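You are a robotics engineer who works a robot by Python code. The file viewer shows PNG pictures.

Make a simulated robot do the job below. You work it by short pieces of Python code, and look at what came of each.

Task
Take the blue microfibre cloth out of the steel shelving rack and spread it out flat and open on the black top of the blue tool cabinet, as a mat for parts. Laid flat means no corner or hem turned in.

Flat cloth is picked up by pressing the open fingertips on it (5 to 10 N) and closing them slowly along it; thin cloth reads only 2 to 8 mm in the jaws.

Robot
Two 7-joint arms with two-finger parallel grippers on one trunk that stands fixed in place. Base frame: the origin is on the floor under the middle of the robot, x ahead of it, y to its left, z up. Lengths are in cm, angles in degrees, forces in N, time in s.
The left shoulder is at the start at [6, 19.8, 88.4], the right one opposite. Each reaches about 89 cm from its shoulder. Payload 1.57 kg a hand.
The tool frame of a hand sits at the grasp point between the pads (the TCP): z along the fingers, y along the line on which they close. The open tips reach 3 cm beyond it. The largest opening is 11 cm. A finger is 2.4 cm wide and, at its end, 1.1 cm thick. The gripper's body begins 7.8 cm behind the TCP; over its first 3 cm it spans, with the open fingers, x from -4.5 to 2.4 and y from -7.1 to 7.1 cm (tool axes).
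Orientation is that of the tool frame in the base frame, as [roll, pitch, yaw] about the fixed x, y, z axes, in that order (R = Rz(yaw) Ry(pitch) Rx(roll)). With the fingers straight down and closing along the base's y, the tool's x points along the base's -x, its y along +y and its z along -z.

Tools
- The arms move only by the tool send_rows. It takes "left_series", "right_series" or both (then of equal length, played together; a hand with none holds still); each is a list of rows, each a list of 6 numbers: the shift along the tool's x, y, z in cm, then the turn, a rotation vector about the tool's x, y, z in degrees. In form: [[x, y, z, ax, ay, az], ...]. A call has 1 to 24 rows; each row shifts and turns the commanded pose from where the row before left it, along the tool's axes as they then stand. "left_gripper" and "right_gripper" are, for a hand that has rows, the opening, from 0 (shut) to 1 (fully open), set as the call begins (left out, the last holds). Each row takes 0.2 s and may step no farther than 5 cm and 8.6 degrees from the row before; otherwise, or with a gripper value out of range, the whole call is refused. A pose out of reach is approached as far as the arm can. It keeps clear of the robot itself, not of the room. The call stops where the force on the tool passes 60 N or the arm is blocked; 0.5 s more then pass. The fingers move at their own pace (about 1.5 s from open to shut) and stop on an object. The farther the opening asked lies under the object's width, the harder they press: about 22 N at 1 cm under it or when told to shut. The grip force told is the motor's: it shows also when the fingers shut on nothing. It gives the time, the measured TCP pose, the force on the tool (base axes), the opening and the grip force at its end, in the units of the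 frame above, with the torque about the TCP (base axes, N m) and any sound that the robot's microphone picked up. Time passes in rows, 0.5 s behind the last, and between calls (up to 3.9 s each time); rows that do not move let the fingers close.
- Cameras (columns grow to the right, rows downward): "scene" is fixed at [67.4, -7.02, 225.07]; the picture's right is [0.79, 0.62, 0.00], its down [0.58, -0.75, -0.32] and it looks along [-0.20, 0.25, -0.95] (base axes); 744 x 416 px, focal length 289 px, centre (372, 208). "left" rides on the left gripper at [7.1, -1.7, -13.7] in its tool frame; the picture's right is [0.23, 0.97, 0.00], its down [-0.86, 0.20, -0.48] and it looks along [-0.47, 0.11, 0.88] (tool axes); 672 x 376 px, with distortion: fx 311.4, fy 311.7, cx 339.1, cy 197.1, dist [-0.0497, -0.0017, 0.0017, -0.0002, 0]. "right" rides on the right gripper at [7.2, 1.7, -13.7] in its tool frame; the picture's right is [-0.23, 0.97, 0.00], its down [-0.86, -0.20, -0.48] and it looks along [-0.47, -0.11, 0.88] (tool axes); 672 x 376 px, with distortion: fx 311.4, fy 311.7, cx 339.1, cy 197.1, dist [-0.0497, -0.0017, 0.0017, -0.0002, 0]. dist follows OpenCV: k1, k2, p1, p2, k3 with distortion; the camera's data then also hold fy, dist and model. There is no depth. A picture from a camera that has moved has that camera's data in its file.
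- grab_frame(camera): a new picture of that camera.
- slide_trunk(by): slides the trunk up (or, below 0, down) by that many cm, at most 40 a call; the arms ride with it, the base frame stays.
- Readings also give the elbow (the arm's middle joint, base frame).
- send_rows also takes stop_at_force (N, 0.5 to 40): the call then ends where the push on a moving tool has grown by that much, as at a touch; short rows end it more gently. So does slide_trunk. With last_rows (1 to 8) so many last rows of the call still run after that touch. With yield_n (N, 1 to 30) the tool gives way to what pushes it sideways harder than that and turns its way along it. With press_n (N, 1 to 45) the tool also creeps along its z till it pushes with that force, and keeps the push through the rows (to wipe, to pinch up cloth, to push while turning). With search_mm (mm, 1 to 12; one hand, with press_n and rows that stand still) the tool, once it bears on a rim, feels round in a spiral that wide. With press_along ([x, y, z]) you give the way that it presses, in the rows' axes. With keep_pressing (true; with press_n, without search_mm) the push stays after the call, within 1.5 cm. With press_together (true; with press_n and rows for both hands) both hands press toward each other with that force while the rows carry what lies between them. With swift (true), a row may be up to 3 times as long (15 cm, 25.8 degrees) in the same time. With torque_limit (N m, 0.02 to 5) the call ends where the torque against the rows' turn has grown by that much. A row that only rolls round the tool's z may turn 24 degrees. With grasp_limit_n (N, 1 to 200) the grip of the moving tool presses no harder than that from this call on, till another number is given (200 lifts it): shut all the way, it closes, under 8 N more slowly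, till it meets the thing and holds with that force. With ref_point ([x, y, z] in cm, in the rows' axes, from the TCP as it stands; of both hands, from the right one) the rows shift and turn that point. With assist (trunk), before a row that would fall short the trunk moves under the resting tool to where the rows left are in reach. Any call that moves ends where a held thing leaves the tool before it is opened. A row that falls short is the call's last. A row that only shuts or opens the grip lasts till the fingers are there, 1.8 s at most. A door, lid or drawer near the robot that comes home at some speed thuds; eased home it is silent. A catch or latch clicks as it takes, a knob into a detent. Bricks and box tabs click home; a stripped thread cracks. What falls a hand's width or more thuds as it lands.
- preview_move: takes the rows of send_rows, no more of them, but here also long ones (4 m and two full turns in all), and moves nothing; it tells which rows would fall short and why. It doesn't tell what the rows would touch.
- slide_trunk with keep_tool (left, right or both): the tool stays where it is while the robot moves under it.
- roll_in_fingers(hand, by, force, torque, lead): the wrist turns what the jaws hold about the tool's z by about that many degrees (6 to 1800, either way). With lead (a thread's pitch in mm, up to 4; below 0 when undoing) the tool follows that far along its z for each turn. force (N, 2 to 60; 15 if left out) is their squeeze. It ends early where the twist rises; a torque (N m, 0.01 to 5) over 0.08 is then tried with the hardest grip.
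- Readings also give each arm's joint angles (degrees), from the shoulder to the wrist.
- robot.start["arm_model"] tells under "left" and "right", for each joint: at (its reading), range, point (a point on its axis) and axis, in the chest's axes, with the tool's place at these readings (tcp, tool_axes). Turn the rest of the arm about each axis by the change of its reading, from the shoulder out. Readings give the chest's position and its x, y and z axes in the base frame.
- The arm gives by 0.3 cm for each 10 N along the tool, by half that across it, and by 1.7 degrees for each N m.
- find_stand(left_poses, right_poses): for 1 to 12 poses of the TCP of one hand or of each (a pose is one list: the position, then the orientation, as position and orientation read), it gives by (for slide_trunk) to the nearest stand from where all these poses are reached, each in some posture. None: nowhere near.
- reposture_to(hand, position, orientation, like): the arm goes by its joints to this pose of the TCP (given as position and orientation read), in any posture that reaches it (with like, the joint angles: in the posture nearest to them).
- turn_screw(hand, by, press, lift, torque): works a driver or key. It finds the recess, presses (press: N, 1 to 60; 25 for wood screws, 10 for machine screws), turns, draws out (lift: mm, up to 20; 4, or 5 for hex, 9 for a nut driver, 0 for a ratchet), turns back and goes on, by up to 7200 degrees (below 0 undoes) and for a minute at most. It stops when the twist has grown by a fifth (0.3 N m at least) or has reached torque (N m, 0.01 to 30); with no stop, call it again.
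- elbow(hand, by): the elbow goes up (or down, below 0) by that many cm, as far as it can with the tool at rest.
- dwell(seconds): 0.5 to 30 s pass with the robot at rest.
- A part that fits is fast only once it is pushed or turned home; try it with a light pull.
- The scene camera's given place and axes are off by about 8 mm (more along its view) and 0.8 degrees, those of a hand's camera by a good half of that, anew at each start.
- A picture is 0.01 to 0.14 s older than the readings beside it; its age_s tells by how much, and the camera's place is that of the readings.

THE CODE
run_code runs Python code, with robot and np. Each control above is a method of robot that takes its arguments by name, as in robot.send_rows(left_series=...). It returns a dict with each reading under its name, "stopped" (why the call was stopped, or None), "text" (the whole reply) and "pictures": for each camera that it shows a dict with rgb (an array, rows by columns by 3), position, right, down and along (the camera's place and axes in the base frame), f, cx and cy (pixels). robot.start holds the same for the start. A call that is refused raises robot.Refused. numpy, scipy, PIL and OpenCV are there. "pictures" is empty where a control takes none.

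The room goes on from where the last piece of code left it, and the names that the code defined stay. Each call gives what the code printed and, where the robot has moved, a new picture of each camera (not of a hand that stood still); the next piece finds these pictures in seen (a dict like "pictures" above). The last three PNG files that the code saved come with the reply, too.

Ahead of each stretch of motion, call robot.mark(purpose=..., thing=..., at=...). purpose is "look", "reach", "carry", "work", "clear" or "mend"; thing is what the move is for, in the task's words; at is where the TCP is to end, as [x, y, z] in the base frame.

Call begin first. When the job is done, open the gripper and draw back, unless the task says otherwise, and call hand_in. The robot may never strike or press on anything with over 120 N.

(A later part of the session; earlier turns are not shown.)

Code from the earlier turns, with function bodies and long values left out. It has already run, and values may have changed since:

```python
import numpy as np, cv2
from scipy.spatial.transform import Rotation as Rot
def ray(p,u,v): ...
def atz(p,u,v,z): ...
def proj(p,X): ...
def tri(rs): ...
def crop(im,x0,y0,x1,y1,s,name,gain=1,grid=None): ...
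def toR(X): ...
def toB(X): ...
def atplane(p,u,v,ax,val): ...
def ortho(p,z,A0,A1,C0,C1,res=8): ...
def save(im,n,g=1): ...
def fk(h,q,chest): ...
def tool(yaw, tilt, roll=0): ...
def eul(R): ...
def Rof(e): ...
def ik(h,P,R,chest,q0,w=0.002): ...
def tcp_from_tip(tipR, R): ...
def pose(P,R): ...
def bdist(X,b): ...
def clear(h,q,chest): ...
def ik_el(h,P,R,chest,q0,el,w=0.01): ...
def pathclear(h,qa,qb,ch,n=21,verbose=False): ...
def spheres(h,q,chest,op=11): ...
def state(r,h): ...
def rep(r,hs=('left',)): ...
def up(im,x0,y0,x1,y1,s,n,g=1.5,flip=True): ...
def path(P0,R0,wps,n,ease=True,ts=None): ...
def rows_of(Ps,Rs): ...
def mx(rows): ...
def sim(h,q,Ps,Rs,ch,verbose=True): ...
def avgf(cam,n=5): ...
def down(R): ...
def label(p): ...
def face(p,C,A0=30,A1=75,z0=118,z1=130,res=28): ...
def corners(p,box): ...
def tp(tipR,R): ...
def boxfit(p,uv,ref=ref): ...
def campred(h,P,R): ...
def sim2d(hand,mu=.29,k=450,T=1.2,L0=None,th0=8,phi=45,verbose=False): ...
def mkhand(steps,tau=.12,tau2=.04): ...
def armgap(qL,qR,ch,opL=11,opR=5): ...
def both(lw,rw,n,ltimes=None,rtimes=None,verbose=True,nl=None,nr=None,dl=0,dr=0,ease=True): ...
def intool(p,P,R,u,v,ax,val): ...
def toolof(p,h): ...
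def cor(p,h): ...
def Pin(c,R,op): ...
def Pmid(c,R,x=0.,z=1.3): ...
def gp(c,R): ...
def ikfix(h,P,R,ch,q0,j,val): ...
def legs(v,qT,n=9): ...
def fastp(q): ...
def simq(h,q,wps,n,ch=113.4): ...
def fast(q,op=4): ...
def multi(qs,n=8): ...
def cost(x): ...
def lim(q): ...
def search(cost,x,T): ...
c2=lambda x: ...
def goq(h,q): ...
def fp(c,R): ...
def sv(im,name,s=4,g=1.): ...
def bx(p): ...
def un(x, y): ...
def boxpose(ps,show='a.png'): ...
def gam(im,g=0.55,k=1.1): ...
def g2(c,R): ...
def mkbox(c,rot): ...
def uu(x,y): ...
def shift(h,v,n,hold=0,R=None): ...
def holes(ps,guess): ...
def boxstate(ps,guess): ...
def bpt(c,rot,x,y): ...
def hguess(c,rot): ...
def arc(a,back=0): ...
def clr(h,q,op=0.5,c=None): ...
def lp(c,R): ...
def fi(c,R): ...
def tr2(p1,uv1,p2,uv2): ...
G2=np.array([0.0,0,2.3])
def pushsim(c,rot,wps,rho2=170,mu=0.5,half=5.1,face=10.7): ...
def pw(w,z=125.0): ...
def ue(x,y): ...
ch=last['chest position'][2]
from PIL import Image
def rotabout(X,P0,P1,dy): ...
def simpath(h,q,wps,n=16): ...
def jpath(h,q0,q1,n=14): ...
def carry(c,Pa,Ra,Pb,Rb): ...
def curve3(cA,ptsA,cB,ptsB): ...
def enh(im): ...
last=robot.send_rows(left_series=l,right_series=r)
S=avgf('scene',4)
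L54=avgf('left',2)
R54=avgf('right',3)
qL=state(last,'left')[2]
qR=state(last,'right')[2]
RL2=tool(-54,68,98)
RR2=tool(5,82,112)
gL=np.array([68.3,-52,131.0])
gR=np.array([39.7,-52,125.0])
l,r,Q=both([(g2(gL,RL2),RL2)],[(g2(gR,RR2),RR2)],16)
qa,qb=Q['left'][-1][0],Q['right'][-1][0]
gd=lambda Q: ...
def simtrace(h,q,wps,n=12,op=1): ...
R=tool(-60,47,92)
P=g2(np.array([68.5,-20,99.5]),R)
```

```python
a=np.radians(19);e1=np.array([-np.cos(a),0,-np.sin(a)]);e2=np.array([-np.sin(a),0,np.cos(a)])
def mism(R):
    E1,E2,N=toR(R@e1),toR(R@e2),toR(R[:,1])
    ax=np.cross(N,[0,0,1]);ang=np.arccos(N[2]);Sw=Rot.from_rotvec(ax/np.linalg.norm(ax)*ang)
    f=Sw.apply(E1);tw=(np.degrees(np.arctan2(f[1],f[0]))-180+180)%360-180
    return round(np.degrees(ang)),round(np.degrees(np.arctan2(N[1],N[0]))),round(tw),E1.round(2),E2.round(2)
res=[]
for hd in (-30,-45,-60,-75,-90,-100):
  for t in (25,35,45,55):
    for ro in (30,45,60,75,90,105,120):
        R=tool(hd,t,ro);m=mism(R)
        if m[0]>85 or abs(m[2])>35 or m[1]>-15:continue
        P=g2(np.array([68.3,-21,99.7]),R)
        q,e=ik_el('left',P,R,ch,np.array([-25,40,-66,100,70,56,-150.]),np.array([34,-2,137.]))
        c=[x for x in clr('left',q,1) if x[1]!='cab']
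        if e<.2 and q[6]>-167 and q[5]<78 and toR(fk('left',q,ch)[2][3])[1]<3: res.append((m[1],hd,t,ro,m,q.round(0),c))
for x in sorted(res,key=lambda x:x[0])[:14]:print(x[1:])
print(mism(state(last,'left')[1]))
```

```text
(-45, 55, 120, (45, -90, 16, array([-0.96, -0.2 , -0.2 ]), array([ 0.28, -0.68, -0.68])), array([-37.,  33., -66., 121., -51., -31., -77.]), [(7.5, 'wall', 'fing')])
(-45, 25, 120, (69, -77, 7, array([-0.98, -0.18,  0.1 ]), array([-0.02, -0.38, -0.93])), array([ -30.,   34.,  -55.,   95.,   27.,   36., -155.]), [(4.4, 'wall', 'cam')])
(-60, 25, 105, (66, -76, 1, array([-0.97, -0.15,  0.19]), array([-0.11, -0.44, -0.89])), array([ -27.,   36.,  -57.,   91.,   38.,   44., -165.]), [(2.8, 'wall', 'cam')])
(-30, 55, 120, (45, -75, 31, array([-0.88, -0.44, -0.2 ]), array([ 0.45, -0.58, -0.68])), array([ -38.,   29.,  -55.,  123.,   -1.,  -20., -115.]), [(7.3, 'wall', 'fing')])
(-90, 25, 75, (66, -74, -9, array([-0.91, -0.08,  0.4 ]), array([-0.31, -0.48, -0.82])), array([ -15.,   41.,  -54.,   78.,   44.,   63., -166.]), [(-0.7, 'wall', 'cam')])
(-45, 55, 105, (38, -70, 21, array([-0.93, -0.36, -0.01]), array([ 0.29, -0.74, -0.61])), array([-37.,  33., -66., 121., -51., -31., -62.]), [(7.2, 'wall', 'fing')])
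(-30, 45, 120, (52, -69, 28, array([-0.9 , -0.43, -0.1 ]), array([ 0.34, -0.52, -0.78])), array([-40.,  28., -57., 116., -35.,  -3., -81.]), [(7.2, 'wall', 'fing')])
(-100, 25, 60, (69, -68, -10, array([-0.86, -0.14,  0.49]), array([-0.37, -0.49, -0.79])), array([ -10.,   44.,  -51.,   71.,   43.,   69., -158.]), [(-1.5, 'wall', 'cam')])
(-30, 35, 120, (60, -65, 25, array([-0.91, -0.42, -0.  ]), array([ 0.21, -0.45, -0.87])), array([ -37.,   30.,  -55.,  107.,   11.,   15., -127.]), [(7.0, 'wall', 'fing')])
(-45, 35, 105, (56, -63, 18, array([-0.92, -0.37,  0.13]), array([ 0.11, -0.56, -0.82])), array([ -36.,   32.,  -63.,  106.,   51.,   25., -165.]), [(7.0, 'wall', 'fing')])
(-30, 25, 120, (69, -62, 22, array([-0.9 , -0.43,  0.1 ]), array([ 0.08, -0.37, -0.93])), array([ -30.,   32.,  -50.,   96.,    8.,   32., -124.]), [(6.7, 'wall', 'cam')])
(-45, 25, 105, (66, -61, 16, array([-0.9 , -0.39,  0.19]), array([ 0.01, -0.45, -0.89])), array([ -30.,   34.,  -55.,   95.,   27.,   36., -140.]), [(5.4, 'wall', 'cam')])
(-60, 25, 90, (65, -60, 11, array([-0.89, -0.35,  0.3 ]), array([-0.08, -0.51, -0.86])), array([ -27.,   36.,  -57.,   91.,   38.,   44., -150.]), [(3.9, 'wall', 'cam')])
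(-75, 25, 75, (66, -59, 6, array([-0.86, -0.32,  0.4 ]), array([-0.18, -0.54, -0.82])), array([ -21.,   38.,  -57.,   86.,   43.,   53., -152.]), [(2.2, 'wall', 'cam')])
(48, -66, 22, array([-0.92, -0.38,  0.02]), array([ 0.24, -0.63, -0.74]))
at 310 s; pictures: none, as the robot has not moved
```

```python
def simboth(qa,qb,lw,rw,n,ts=None,show=True):
    out=[]
    for h,q,w in (('left',qa,lw),('right',qb,rw)):
        T,Rt,_,_=fk(h,q,ch);Ps,Rs=path(T,Rt,w,n,ts=ts);o=[]
        for P,R in zip(Ps[1:],Rs[1:]):
            q,e=ik(h,P,R,ch,q,w=0.01);o.append((q,e,toR(P+R@G2)))
        out.append(o)
    if show:
        for i,(a,b) in enumerate(zip(*out)):
            if i%2:print(a[2].round(0),a[0].round(0),round(a[1],1),[x for x in clr('left',a[0],1) if x[2]!='fing'][:1],toR(fk('left',a[0],ch)[2][3]).round(0),'|',b[2].round(0),b[0].round(0),round(b[1],1),[x for x in clr('right',b[0],1) if x[2]!='fing'][:1],armgap(a[0],b[0],ch,1,1)[0],round(np.linalg.norm(a[2]-b[2]),1))
    return out[0][-1][0],out[1][-1][0]
RL2=tool(-48,60,105);RR2=tool(5,82,112)
gL=np.array([68.3,-52,130.0]);gR=np.array([39.7,-52,124.0])
qa,qb=simboth(qL,qR,[(g2(gL,RL2),RL2)],[(g2(gR,RR2),RR2)],14)
print()
RLm=tool(-42,42,108);RLe=tool(-40,32,112);RRm=tool(5,66,100);RRe=tool(5,50,92)
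simboth(qa,qb,[(g2((68.3,-37,114),RLm),RLm),(g2((68.3,-20,99.8),RLe),RLe)],[(g2((39.5,-40,110),RRm),RRm),(g2((39.5,-26,99.8),RRe),RRe)],20)
print(mism(RL2),mism(RLe))
```

```text
[ 69. -26. 133.] [ -56.   43. -102.   68.   52.   64. -140.] 0.0 [(10.8, 'postF', 'upper')] [ 24.  -5. 140.] | [ 42. -27. 127.] [ 48.  42. 105. 135.  52. -43.  80.] 0.0 [(26.4, 'cab', 'body')] 10.4 27.8
[ 69. -31. 133.] [ -55.   46.  -99.   66.   55.   61. -138.] 0.0 [(10.8, 'postF', 'upper')] [ 24.  -6. 139.] | [ 41. -31. 127.] [ 58.  41. 105. 133.  49. -31.  67.] 0.0 [(25.1, 'cab', 'body')] 12.8 28.1
[ 69. -36. 132.] [ -52.   50.  -95.   62.   58.   57. -135.] 0.0 [(10.8, 'postF', 'upper')] [ 25.  -8. 138.] | [ 41. -36. 126.] [ 66.  39. 102. 130.  44. -19.  57.] 0.0 [(23.8, 'cab', 'body')] 13.9 28.3
[ 69. -40. 132.] [ -49.   53.  -92.   57.   60.   54. -132.] 0.0 [(10.8, 'postF', 'upper')] [ 25. -10. 136.] | [ 41. -40. 126.] [ 70.  38.  98. 125.  38.  -7.  49.] 0.0 [(22.8, 'cab', 'body')] 15.2 28.6
[ 68. -45. 131.] [ -45.   57.  -90.   50.   62.   52. -128.] 0.0 [(10.8, 'postF', 'upper')] [ 27. -12. 134.] | [ 40. -45. 125.] [ 70.  38.  92. 118.  31.   4.  41.] 0.0 [(21.9, 'cab', 'body')] 16.8 28.8
[ 68. -49. 130.] [ -40.   62.  -88.   40.   64.   50. -122.] 0.0 [(10.8, 'postF', 'upper')] [ 29. -13. 132.] | [ 40. -49. 124.] [ 68.  40.  86. 110.  23.  13.  34.] 0.0 [(21.2, 'cab', 'body')] 18.5 29.1
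[ 68. -52. 130.] [ -35.   65.  -88.   31.   64.   50. -117.] 0.0 [(10.6, 'postF', 'upper')] [ 31. -13. 130.] | [ 40. -52. 124.] [ 66.  41.  83. 105.  19.  18.  30.] 0.0 [(20.9, 'cab', 'body')] 18.6 29.2

[ 68. -50. 128.] [ -39.   64.  -88.   41.   64.   49. -122.] 0.0 [(10.8, 'postF', 'upper')] [ 29. -14. 131.] | [ 40. -51. 122.] [ 66.  41.  83. 107.  19.  17.  30.] 0.0 [(19.7, 'cab', 'body')] 18.7 29.2
[ 68. -48. 125.] [ -44.   62.  -87.   53.   64.   48. -127.] 0.0 [(10.8, 'postF', 'upper')] [ 26. -13. 132.] | [ 40. -49. 120.] [ 67.  40.  82. 112.  17.  14.  28.] 0.0 [(17.7, 'cab', 'body')] 18.2 29.2
[ 68. -44. 121.] [ -48.   61.  -87.   63.   63.   48. -132.] 0.0 [(10.8, 'postF', 'upper')] [ 25. -13. 133.] | [ 40. -46. 116.] [ 66.  38.  81. 117.  16.   9.  27.] 0.0 [(15.5, 'cab', 'body')] 17.2 29.2
[ 68. -40. 117.] [ -50.   60.  -87.   71.   63.   48. -137.] 0.0 [(10.8, 'postF', 'upper')] [ 24. -13. 134.] | [ 40. -43. 113.] [ 64.  36.  79. 122.  15.   5.  27.] 0.0 [(14.4, 'hand', 'body')] 16.5 29.2
[ 68. -37. 114.] [ -51.   59.  -87.   78.   62.   47. -142.] 0.0 [(10.8, 'postF', 'upper')] [ 24. -12. 134.] | [ 40. -40. 110.] [ 60.  33.  75. 126.  15.   1.  27.] 0.0 [(12.4, 'hand', 'body')] 16.2 29.2
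[ 68. -33. 110.] [ -51.   57.  -86.   86.   63.   45. -148.] 0.0 [] [ 24. -12. 135.] | [ 39. -37. 108.] [ 53.  30.  70. 130.  16.  -3.  27.] 0.0 [] 16.1 29.3
[ 68. -29. 107.] [ -51.   54.  -84.   92.   64.   42. -155.] 0.0 [] [ 24. -11. 136.] | [ 39. -34. 105.] [ 43.  27.  63. 133.  19.  -7.  27.] 0.0 [] 16.3 29.3
[ 68. -25. 104.] [ -49.   51.  -83.   98.   65.   40. -163.] 0.0 [] [ 25.  -9. 137.] | [ 39. -31. 103.] [ 30.  25.  53. 135.  24. -11.  26.] 0.0 [] 16.8 29.3
[ 68. -22. 101.] [ -47.   49.  -81.  102.   67.   38. -169.] 0.0 [] [ 27.  -9. 137.] | [ 39. -28. 101.] [ 18.  25.  45. 136.  31. -14.  23.] 0.0 [] 17.1 29.4
[ 68. -20. 100.] [ -45.   45.  -78.  104.   64.   35. -171.] 0.0 [] [ 28.  -7. 138.] | [ 40. -26. 100.] [ 11.  25.  41. 137.  36. -16.  20.] 0.0 [] 17.5 29.4
(33, -76, 19, array([-0.95, -0.31, -0.05]), array([ 0.29, -0.79, -0.55])) (61, -65, 19, array([-0.93, -0.37,  0.09]), array([ 0.11, -0.49, -0.87]))
at 310 s; pictures: none, as the robot has not moved
```

```python
gL=np.array([68.3,-52,131.0]);gR=np.array([39.8,-52,125.0]);RL2=tool(-49,62,104)
l,r,Q=both([(g2(gL,RL2),RL2)],[(g2(gR,RR2),RR2)],17,verbose=False)
print(robot.preview_move(left_series=l,right_series=r)['text'])
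robot.mark(purpose='carry',thing='blue microfibre cloth',at=g2(gL,RL2).round(1).tolist())
last=robot.send_rows(left_series=l,right_series=r)
rep(last,['left','right'])
```

```text
every row is in reach
left TCP [ 67.01 -50.35 131.9 ] z [ 0.58 -0.67 -0.47] y [ 0.11 -0.5   0.86] elbow [ 29.32 -12.86 131.23] [ -37.9   62.5  -85.7   37.4   64.1   46.7 -121.1] F [-0.3, -0.1, 0.1] op 0.3 21.7 [(6.9, 'wall', 'fing'), (10.8, 'postF', 'upper'), (11.0, 'shelf', 'upper')]
right TCP [ 37.58 -52.06 125.25] z [ 0.99  0.08 -0.14] y [ 0.16 -0.36  0.92] elbow [-18.29 -42.82 130.22] [ 65.5  38.3  82.6 104.1  23.7  18.9  28.6] F [0.0, 0.5, -0.3] op 0.31 22.7 [(20.2, 'cab', 'fing'), (22.5, 'hand', 'fing'), (35.1, 'wall', 'fing')]
stopped None chest 113.37 t 314.4
at 315 s; pictures: scene, right, left
```

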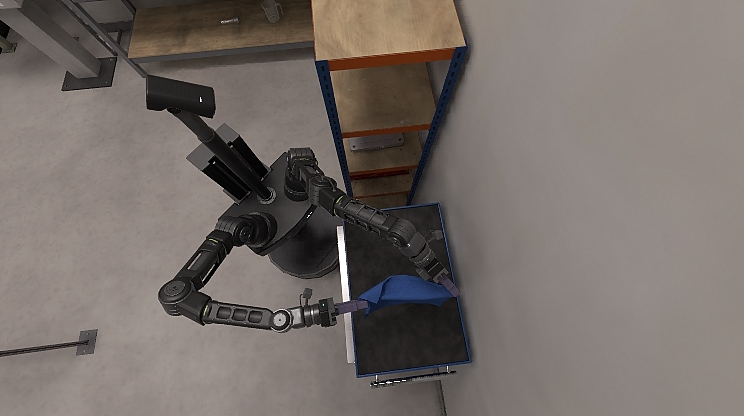

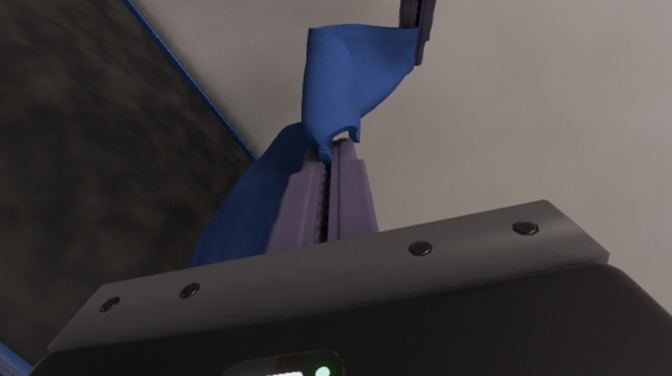

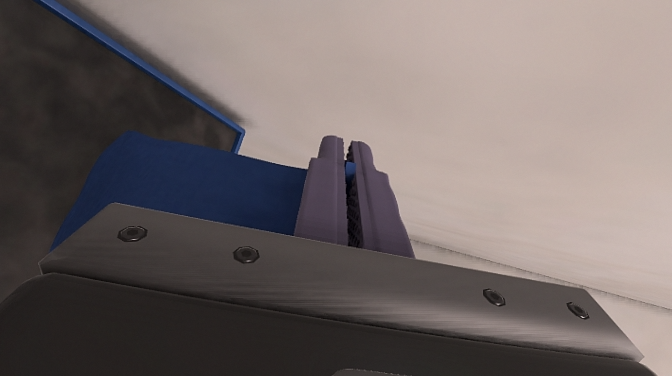

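```python
S=avgf('scene',4);L55=avgf('left',2);R55=avgf('right',3)
sv(gam(S['rgb'][240:330,345:475]),'s.png',9,1.0)
sv(gam(R55['rgb']),'r.png',2,1.0)
sv(gam(L55['rgb']),'l.png',2,1.0)
```

```text
at 316 s; pictures: s.png, r.png, l.png
```

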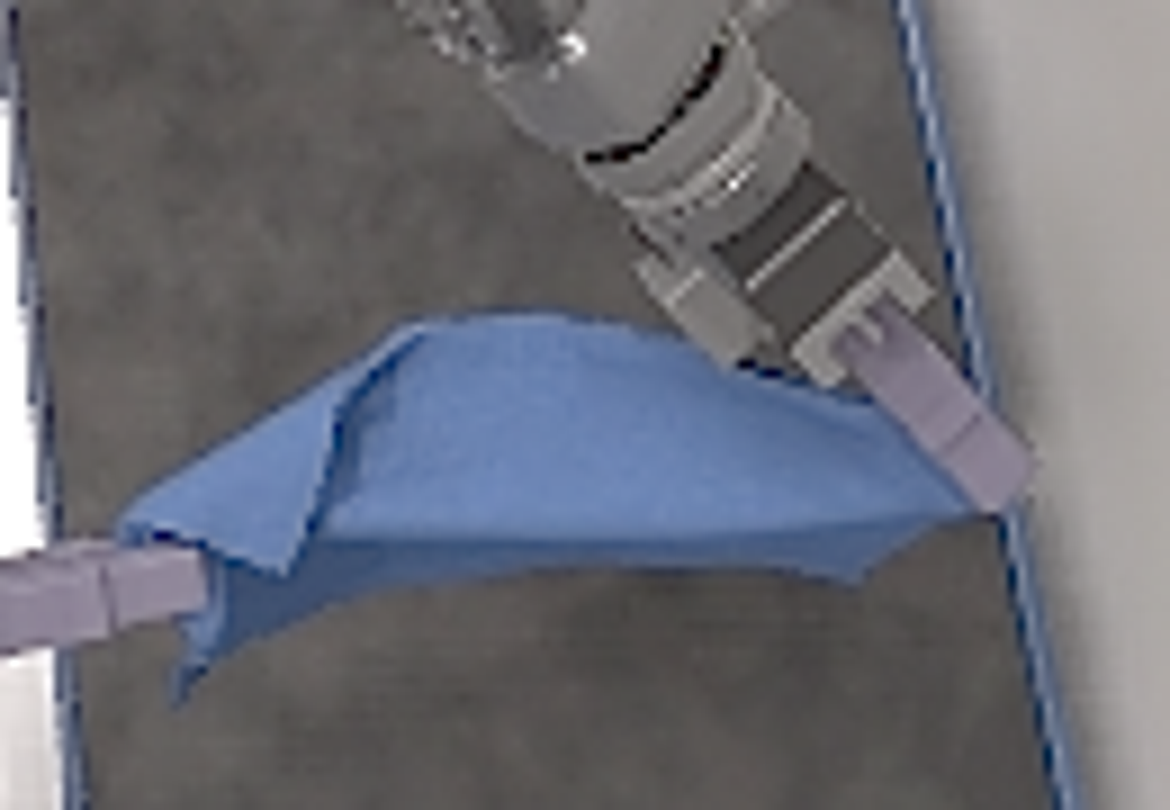

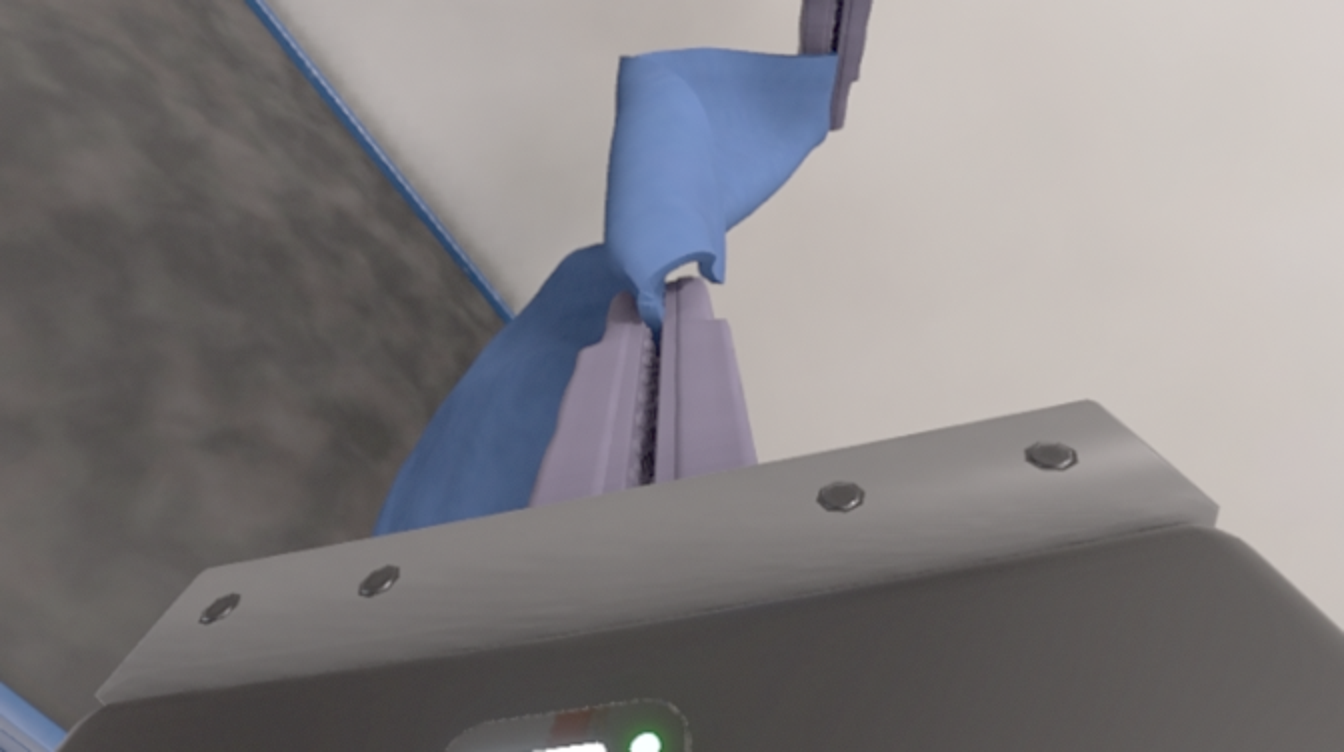

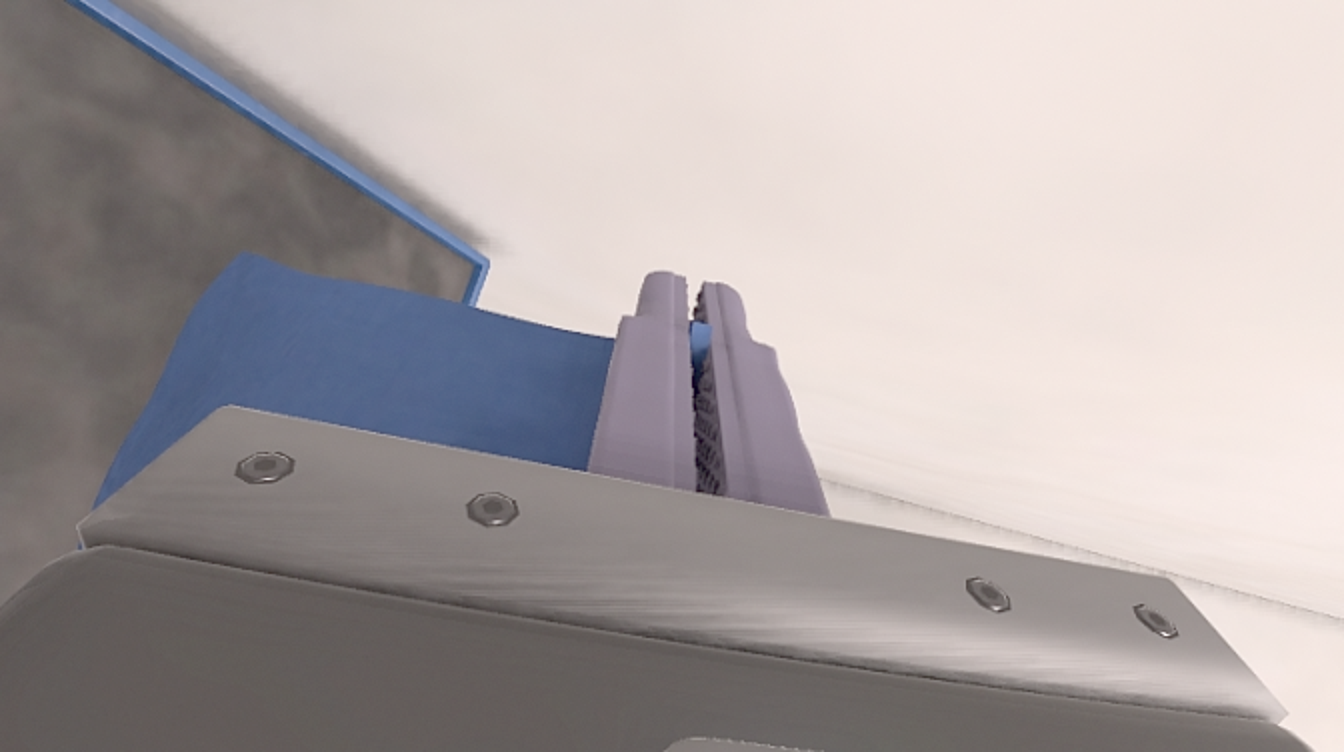

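```python
RR3=tool(22,84,48);gR=np.array([39.9,-52,125.0])
l,r,Q=both(None,[(g2(gR,RR3),RR3)],10)
robot.mark(purpose='work',thing='blue microfibre cloth',at=g2(gR,RR3).round(1).tolist())
last=robot.send_rows(right_series=r)
rep(last,['right'])
S=avgf('scene',3);R56=avgf('right',2)
sv(gam(S['rgb'][240:330,345:475]),'s.png',9,1.0)
sv(gam(R56['rgb']),'r.png',2,1.0)
```

```text
steps (np.float64(0.0), np.float64(0.0)) (np.float64(0.1), np.float64(7.9))
1 L [ 67. -50. 132.] [ -37.   63.  -86.   37.   64.   47. -121.] 0.0 (6.8, 'wall', 'fing') | R [ 38. -52. 125.] [ 65.  43.  83. 102.  19.  21.  21.] 0.0 (19.8, 'cab', 'fing') | (17.6, 'body', 'fing')
3 L [ 67. -50. 132.] [ -37.   63.  -86.   37.   64.   47. -121.] 0.0 (6.8, 'wall', 'fing') | R [ 38. -52. 125.] [64. 48. 84. 99. 11. 26.  9.] 0.0 (19.7, 'cab', 'fing') | (17.1, 'body', 'fing')
5 L [ 67. -50. 132.] [ -37.   63.  -86.   37.   64.   47. -121.] 0.0 (6.8, 'wall', 'fing') | R [ 38. -53. 125.] [62. 53. 85. 94.  5. 32. -3.] 0.0 (20.0, 'cab', 'fing') | (16.9, 'body', 'fing')
7 L [ 67. -50. 132.] [ -37.   63.  -86.   37.   64.   47. -121.] 0.0 (6.8, 'wall', 'fing') | R [ 38. -53. 125.] [ 59.  56.  86.  89.  -1.  39. -14.] 0.0 (20.6, 'cab', 'fing') | (16.9, 'body', 'fing')
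9 L [ 67. -50. 132.] [ -37.   63.  -86.   37.   64.   47. -121.] 0.0 (6.8, 'wall', 'fing') | R [ 38. -53. 125.] [ 57.  58.  87.  85.  -5.  44. -22.] 0.0 (21.2, 'cab', 'fing') | (17.1, 'body', 'fing')
every row is in reach
right TCP [ 37.68 -52.87 125.32] z [ 0.92  0.38 -0.1 ] y [-0.18  0.65  0.74] elbow [-14.76 -47.96 121.83] [ 57.1  58.2  87.4  85.4  -4.8  43.6 -22.3] F [0.0, 0.0, -0.5] op 0.31 22.3 [(21.4, 'cab', 'fing'), (23.9, 'hand', 'fing'), (34.9, 'wall', 'fing')]
stopped None chest 113.37 t 318.3
at 319 s; pictures: scene, right, s.png, r.png
```

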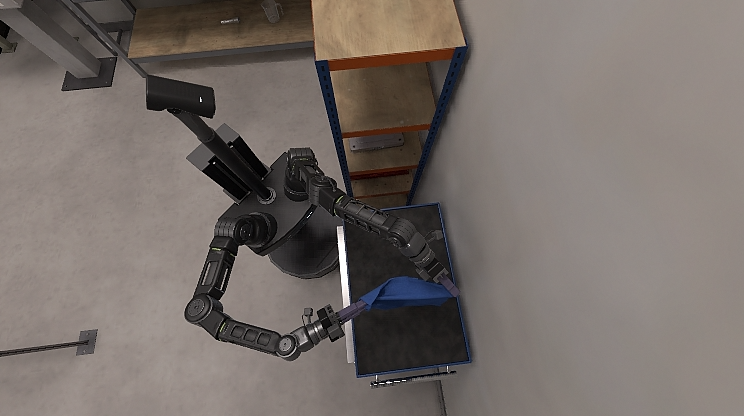

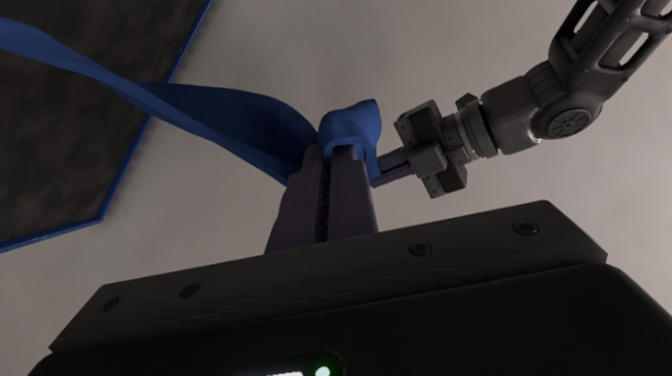

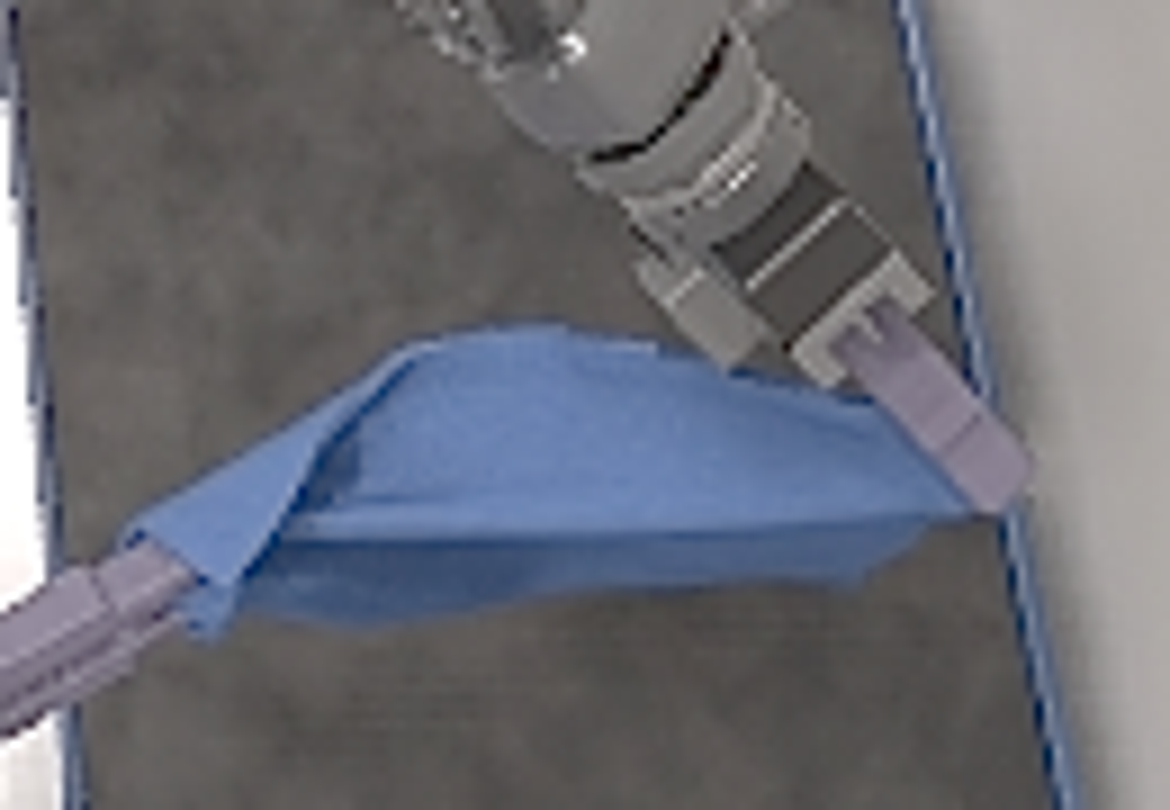

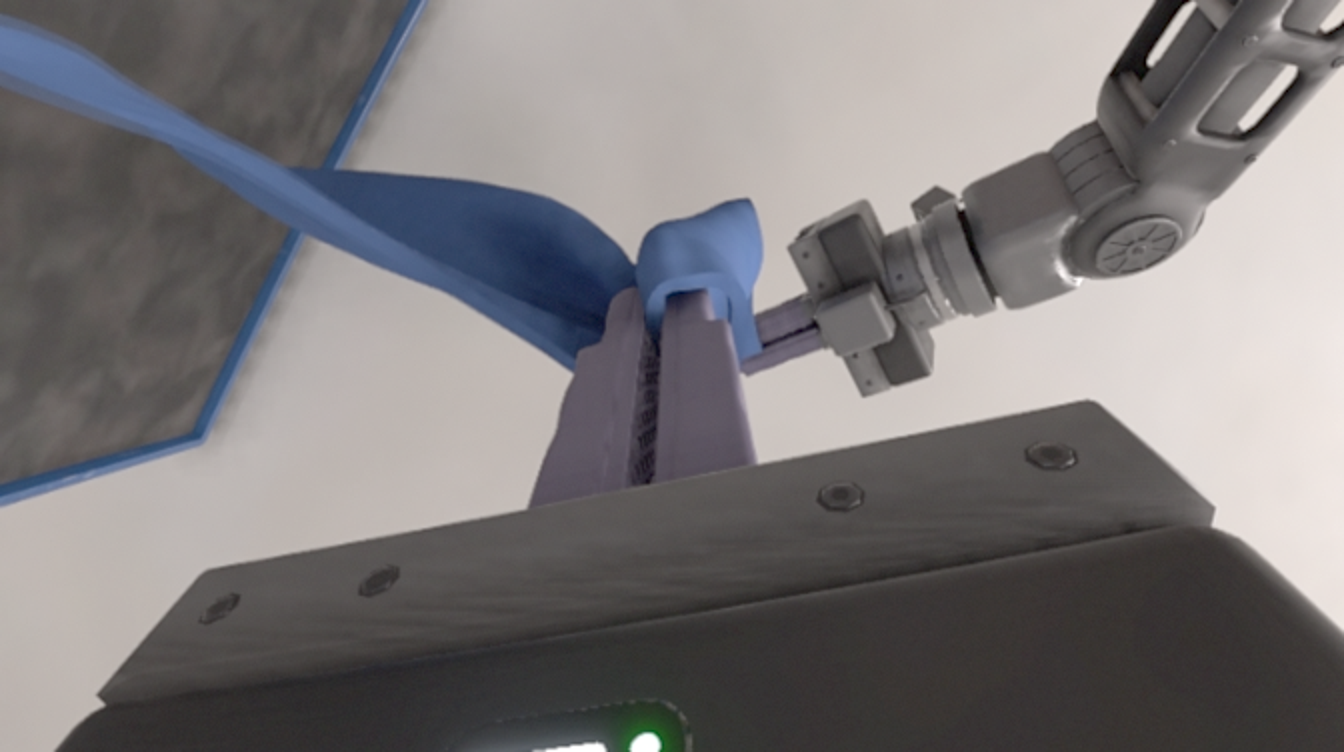

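```python
R56=avgf('right',5);S=avgf('scene',6)
sv(gam(R56['rgb'][80:220,270:410]),'r.png',7,1.0)
sv(gam(R55['rgb'][10:190,270:440]),'r2.png',5,1.0)
sv(gam(S['rgb'][270:325,348:403]),'s.png',16,1.0)
```

```text
at 320 s; pictures: r.png, r2.png, s.png
```

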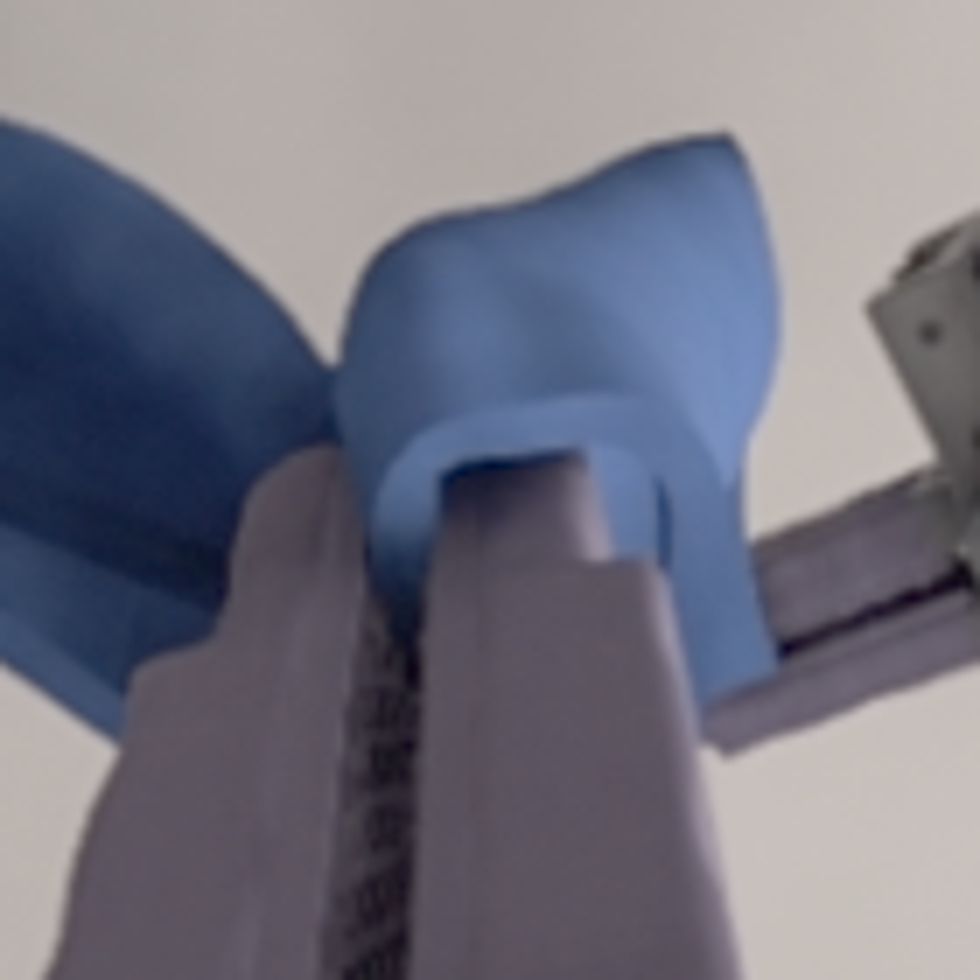

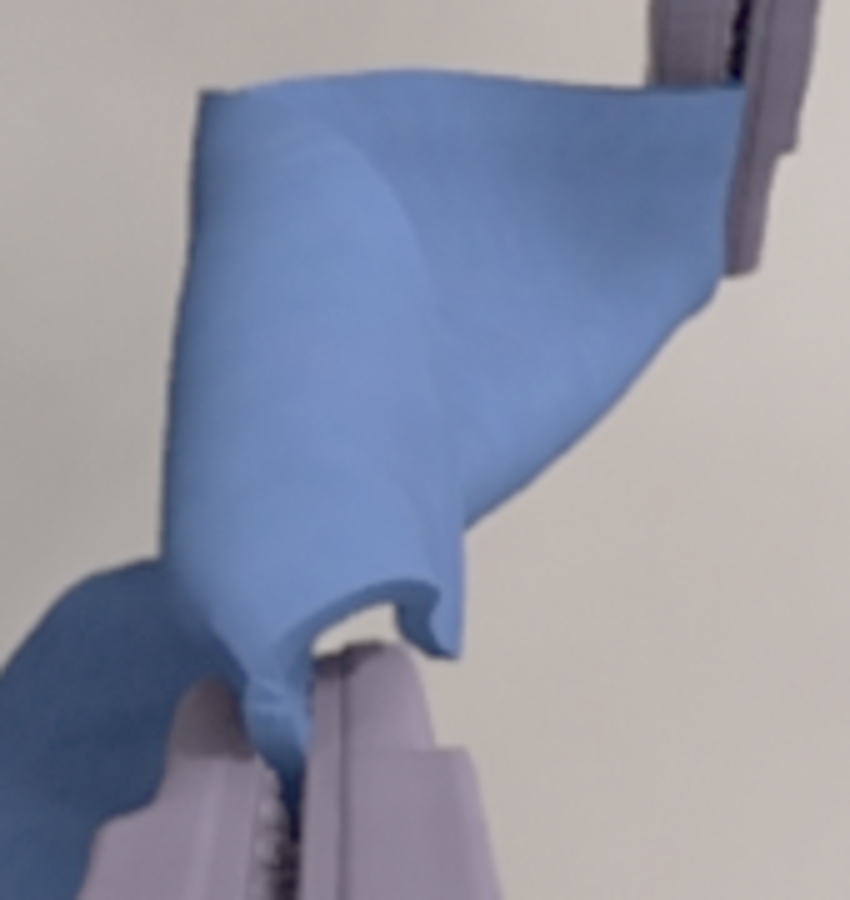

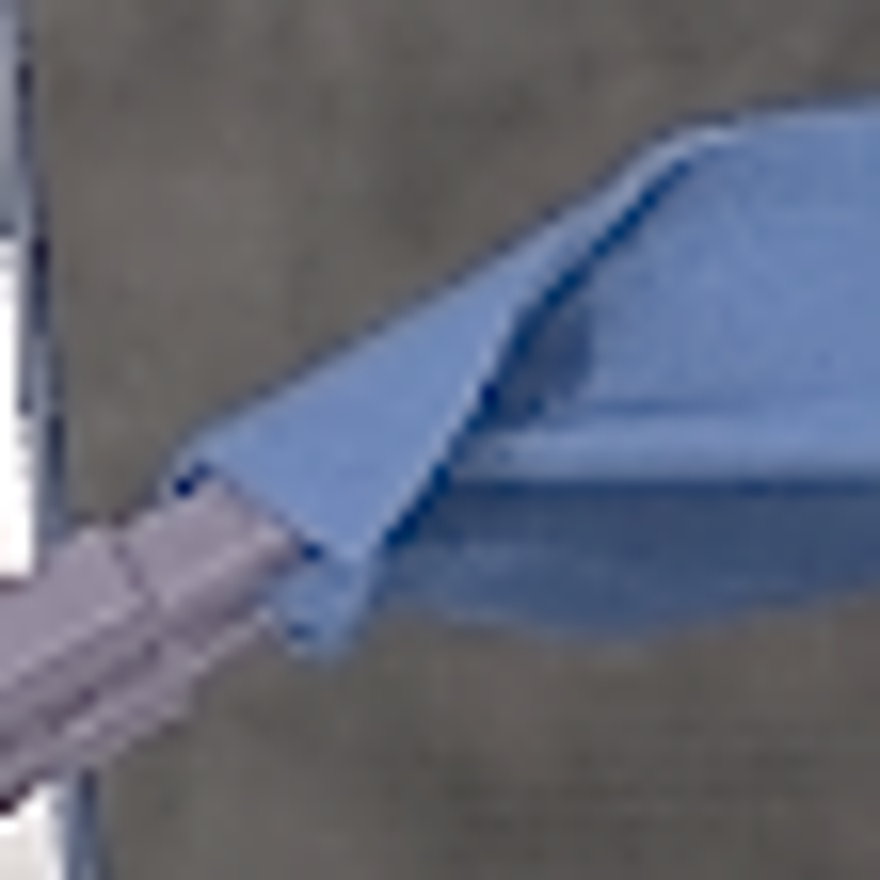

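```python
RLa=tool(-47,58,104);RLm=tool(-40,43,104);RLe=tool(-35,32,104)
RRa=tool(15,78,70);RRm=tool(8,64,92);RRe=tool(5,53,97)
lw=[(g2((68.9,-49,125.5),RLa),RLa),(g2((69.3,-37.5,114),RLm),RLm),(g2((69.3,-22.5,105),RLe),RLe)]
rw=[(g2((40.4,-49.3,119.7),RRa),RRa),(g2((40.7,-40.5,110.5),RRm),RRm),(g2((40.7,-28.3,105),RRe),RRe)]
ts=np.array([0,0.2,0.6,1.0])
l,r,Q=both(lw,rw,24,ltimes=ts,rtimes=ts)
print(gd(Q))
```

```text
steps (np.float64(2.1), np.float64(2.2)) (np.float64(1.6), np.float64(5.8))
1 L [ 67. -50. 131.] [ -39.   63.  -86.   40.   64.   46. -122.] 0.0 (6.5, 'wall', 'fing') | R [ 38. -52. 124.] [ 58.  57.  86.  89.  -3.  40. -18.] 0.0 (19.8, 'cab', 'fing') | (16.9, 'body', 'fing')
3 L [ 67. -49. 129.] [ -41.   63.  -85.   46.   64.   45. -125.] 0.0 (6.2, 'wall', 'fing') | R [ 38. -51. 122.] [ 60.  53.  84.  95.  -1.  34. -11.] 0.0 (17.4, 'cab', 'fing') | (16.6, 'body', 'fing')
5 L [ 68. -47. 126.] [ -44.   62.  -85.   53.   65.   43. -128.] 0.0 (5.8, 'wall', 'fing') | R [ 38. -50. 120.] [ 61.  48.  81. 101.   3.  27.  -2.] 0.0 (14.6, 'cab', 'fing') | (16.4, 'body', 'fing')
7 L [ 68. -45. 124.] [ -46.   62.  -85.   59.   64.   43. -130.] 0.0 (5.3, 'wall', 'fing') | R [ 38. -48. 118.] [ 61.  43.  78. 107.   6.  21.   5.] 0.0 (12.0, 'cab', 'fing') | (16.4, 'body', 'fing')
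9 L [ 68. -43. 121.] [ -48.   61.  -85.   65.   63.   44. -131.] 0.0 (4.9, 'wall', 'fing') | R [ 39. -46. 115.] [ 60.  39.  75. 112.  10.  16.  11.] 0.0 (9.7, 'cab', 'fing') | (16.4, 'body', 'fing')
11 L [ 68. -40. 118.] [ -49.   60.  -85.   71.   63.   45. -133.] 0.0 (4.5, 'wall', 'fing') | R [ 39. -43. 113.] [ 57.  35.  72. 117.  12.  11.  16.] 0.0 (7.6, 'cab', 'fing') | (16.5, 'body', 'fing')
13 L [ 68. -37. 116.] [ -49.   60.  -86.   76.   62.   45. -134.] 0.0 (4.1, 'wall', 'fing') | R [ 39. -41. 112.] [ 53.  31.  69. 121.  15.   7.  20.] 0.0 (5.9, 'cab', 'fing') | (15.8, 'elbow', 'cam')
15 L [ 68. -33. 113.] [ -50.   58.  -86.   81.   61.   46. -137.] 0.0 (3.8, 'wall', 'fing') | R [ 39. -38. 110.] [ 48.  27.  65. 125.  17.   3.  24.] 0.0 (4.5, 'cab', 'fing') | (14.9, 'elbow', 'cam')
17 L [ 68. -30. 111.] [ -50.   57.  -86.   86.   61.   45. -140.] 0.0 (3.6, 'wall', 'fing') | R [ 39. -35. 109.] [ 40.  24.  60. 128.  20.  -0.  27.] 0.0 (3.2, 'cab', 'fing') | (14.2, 'elbow', 'cam')
19 L [ 68. -26. 109.] [ -50.   55.  -86.   91.   61.   45. -143.] 0.0 (3.4, 'wall', 'fing') | R [ 39. -32. 108.] [ 30.  21.  53. 131.  25.  -4.  29.] 0.0 (2.1, 'cab', 'fing') | (13.6, 'elbow', 'cam')
21 L [ 68. -24. 108.] [ -49.   53.  -87.   94.   61.   44. -146.] 0.0 (3.2, 'wall', 'fing') | R [ 39. -30. 107.] [ 19.  19.  46. 132.  30.  -6.  30.] 0.0 (1.4, 'cab', 'fing') | (13.1, 'elbow', 'cam')
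23 L [ 68. -22. 107.] [ -49.   53.  -87.   96.   61.   44. -148.] 0.0 (2.8, 'cab', 'fing') | R [ 39. -28. 106.] [ 12.  18.  40. 133.  34.  -6.  29.] 0.0 (1.0, 'cab', 'fing') | (12.8, 'elbow', 'cam')
every row is in reach
[29.1, 29.1, 29.1, 29.1, 29.1, 29.1, 29.1, 29.1, 29.0, 29.0, 29.0, 29.0, 29.0, 29.0, 29.0, 29.0, 29.0, 29.0, 29.0, 29.1, 29.1, 29.1, 29.2, 29.2]
at 320 s; pictures: scene
```

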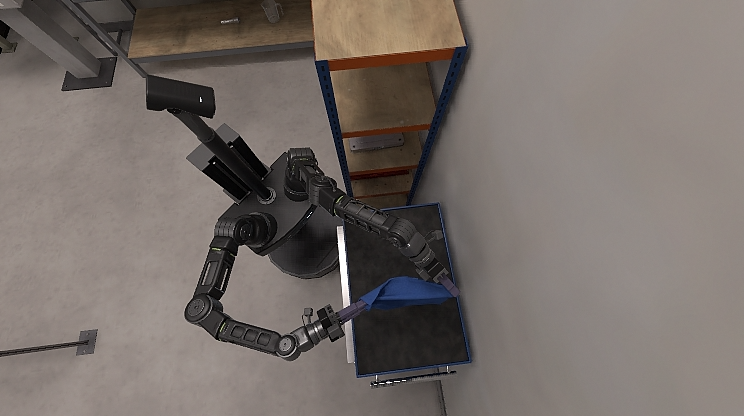

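```python
robot.mark(purpose='carry',thing='blue microfibre cloth',at=lw[-1][0].round(1).tolist())
last=robot.send_rows(left_series=l,right_series=r)
rep(last,['left','right'])
S=avgf('scene',4);R57=avgf('right',2);L57=avgf('left',2)
sv(gam(S['rgb'][190:320,335:475]),'s.png',7,1.0)
sv(gam(R57['rgb']),'r.png',2,1.0)
```

```text
left TCP [ 68.24 -21.86 107.11] z [ 0.43 -0.3  -0.85] y [ 0.53 -0.67  0.51] elbow [ 25.14 -10.48 135.57] [ -49.2   54.5  -88.8   96.3   63.    46.  -148.8] F [0.2, 1.0, 0.3] op 0.3 21.7 [(3.0, 'cab', 'fing'), (3.3, 'wall', 'fing'), (10.8, 'postF', 'upper')]
right TCP [ 38.81 -28.46 106.27] z [ 0.79  0.07 -0.6 ] y [ 0.61 -0.07  0.79] elbow [ -8.05 -33.38 140.16] [  9.9  17.2  38.5 133.   31.7  -6.3  31.9] F [0.8, -1.3, -1.1] op 0.31 21.7 [(1.1, 'cab', 'fing'), (3.7, 'hand', 'fing'), (31.5, 'wall', 'fing')]
stopped None chest 113.37 t 325.6
at 326 s; pictures: scene, right, left, s.png, r.png
```

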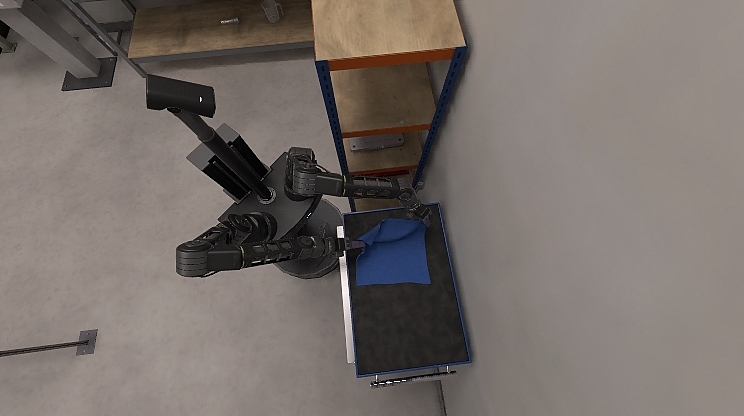

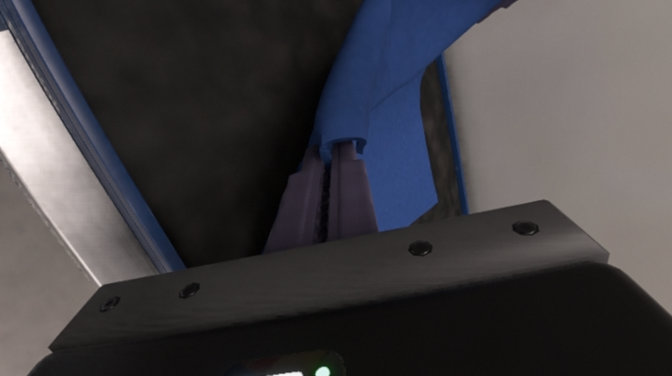

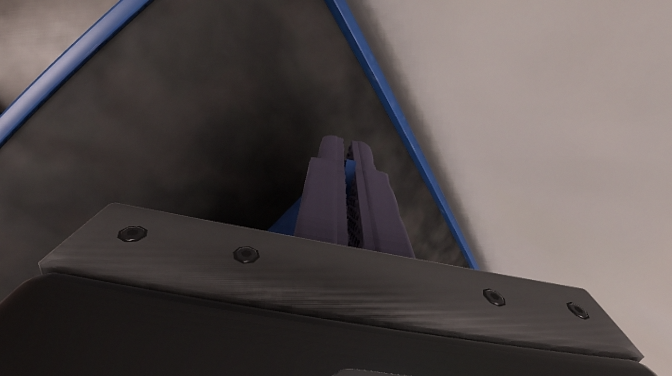

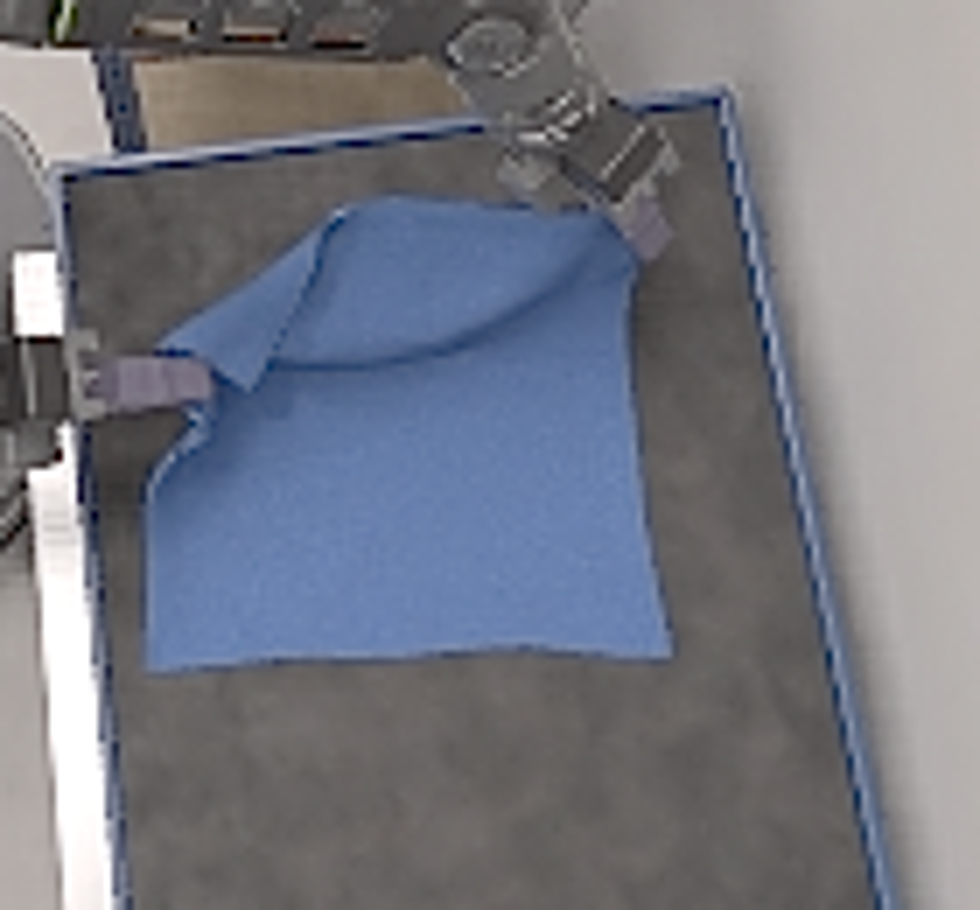

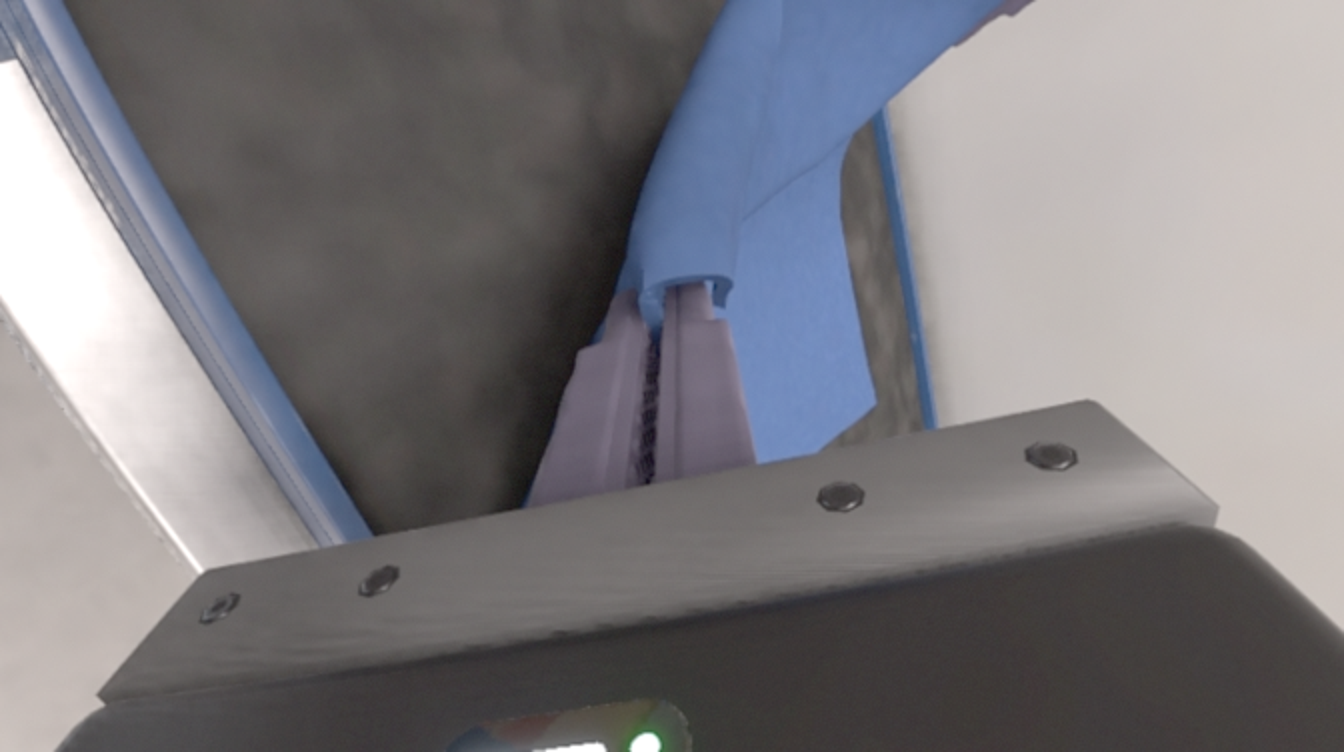

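```python
def topview(p,z=97.7,A0=30,A1=82,C0=-60,C1=-8,res=18,name='o.png',g=True):
    im=ortho(p,z,A0,A1,C0,C1,res)
    im=gam(im) if g else im
    im=np.ascontiguousarray(np.clip(im,0,255).astype(np.uint8))
    Image.fromarray(im).save(name);return im
im=topview(S);print(im.shape)
for nm,(x,y) in dict(F=(148,672),N=(672,660),FB=(250,392),bulge=(375,197),mid=(400,365),side=(147,490)).items():
    u,v=335+x/7-.5,190+y/7-.5
    print(nm,[toR(atplane(S,u,v,2,z)).round(1).tolist() for z in (97.7,102,106)])
```

```text
(936, 936, 3)
F [[-4.8, -56.8, 97.7], [-4.9, -57.2, 102.0], [-5.0, -57.5, 106.0]]
N [[15.5, -81.5, 97.7], [14.7, -81.0, 102.0], [14.0, -80.6, 106.0]]
FB [[12.6, -51.0, 97.7], [11.9, -51.6, 102.0], [11.3, -52.1, 106.0]]
bulge [[27.8, -49.5, 97.7], [26.6, -50.1, 102.0], [25.5, -50.6, 106.0]]
mid [[19.9, -57.5, 97.7], [18.9, -57.8, 102.0], [18.1, -58.1, 106.0]]
side [[3.7, -49.8, 97.7], [3.3, -50.4, 102.0], [3.0, -50.9, 106.0]]
at 326 s; pictures: o.png
```

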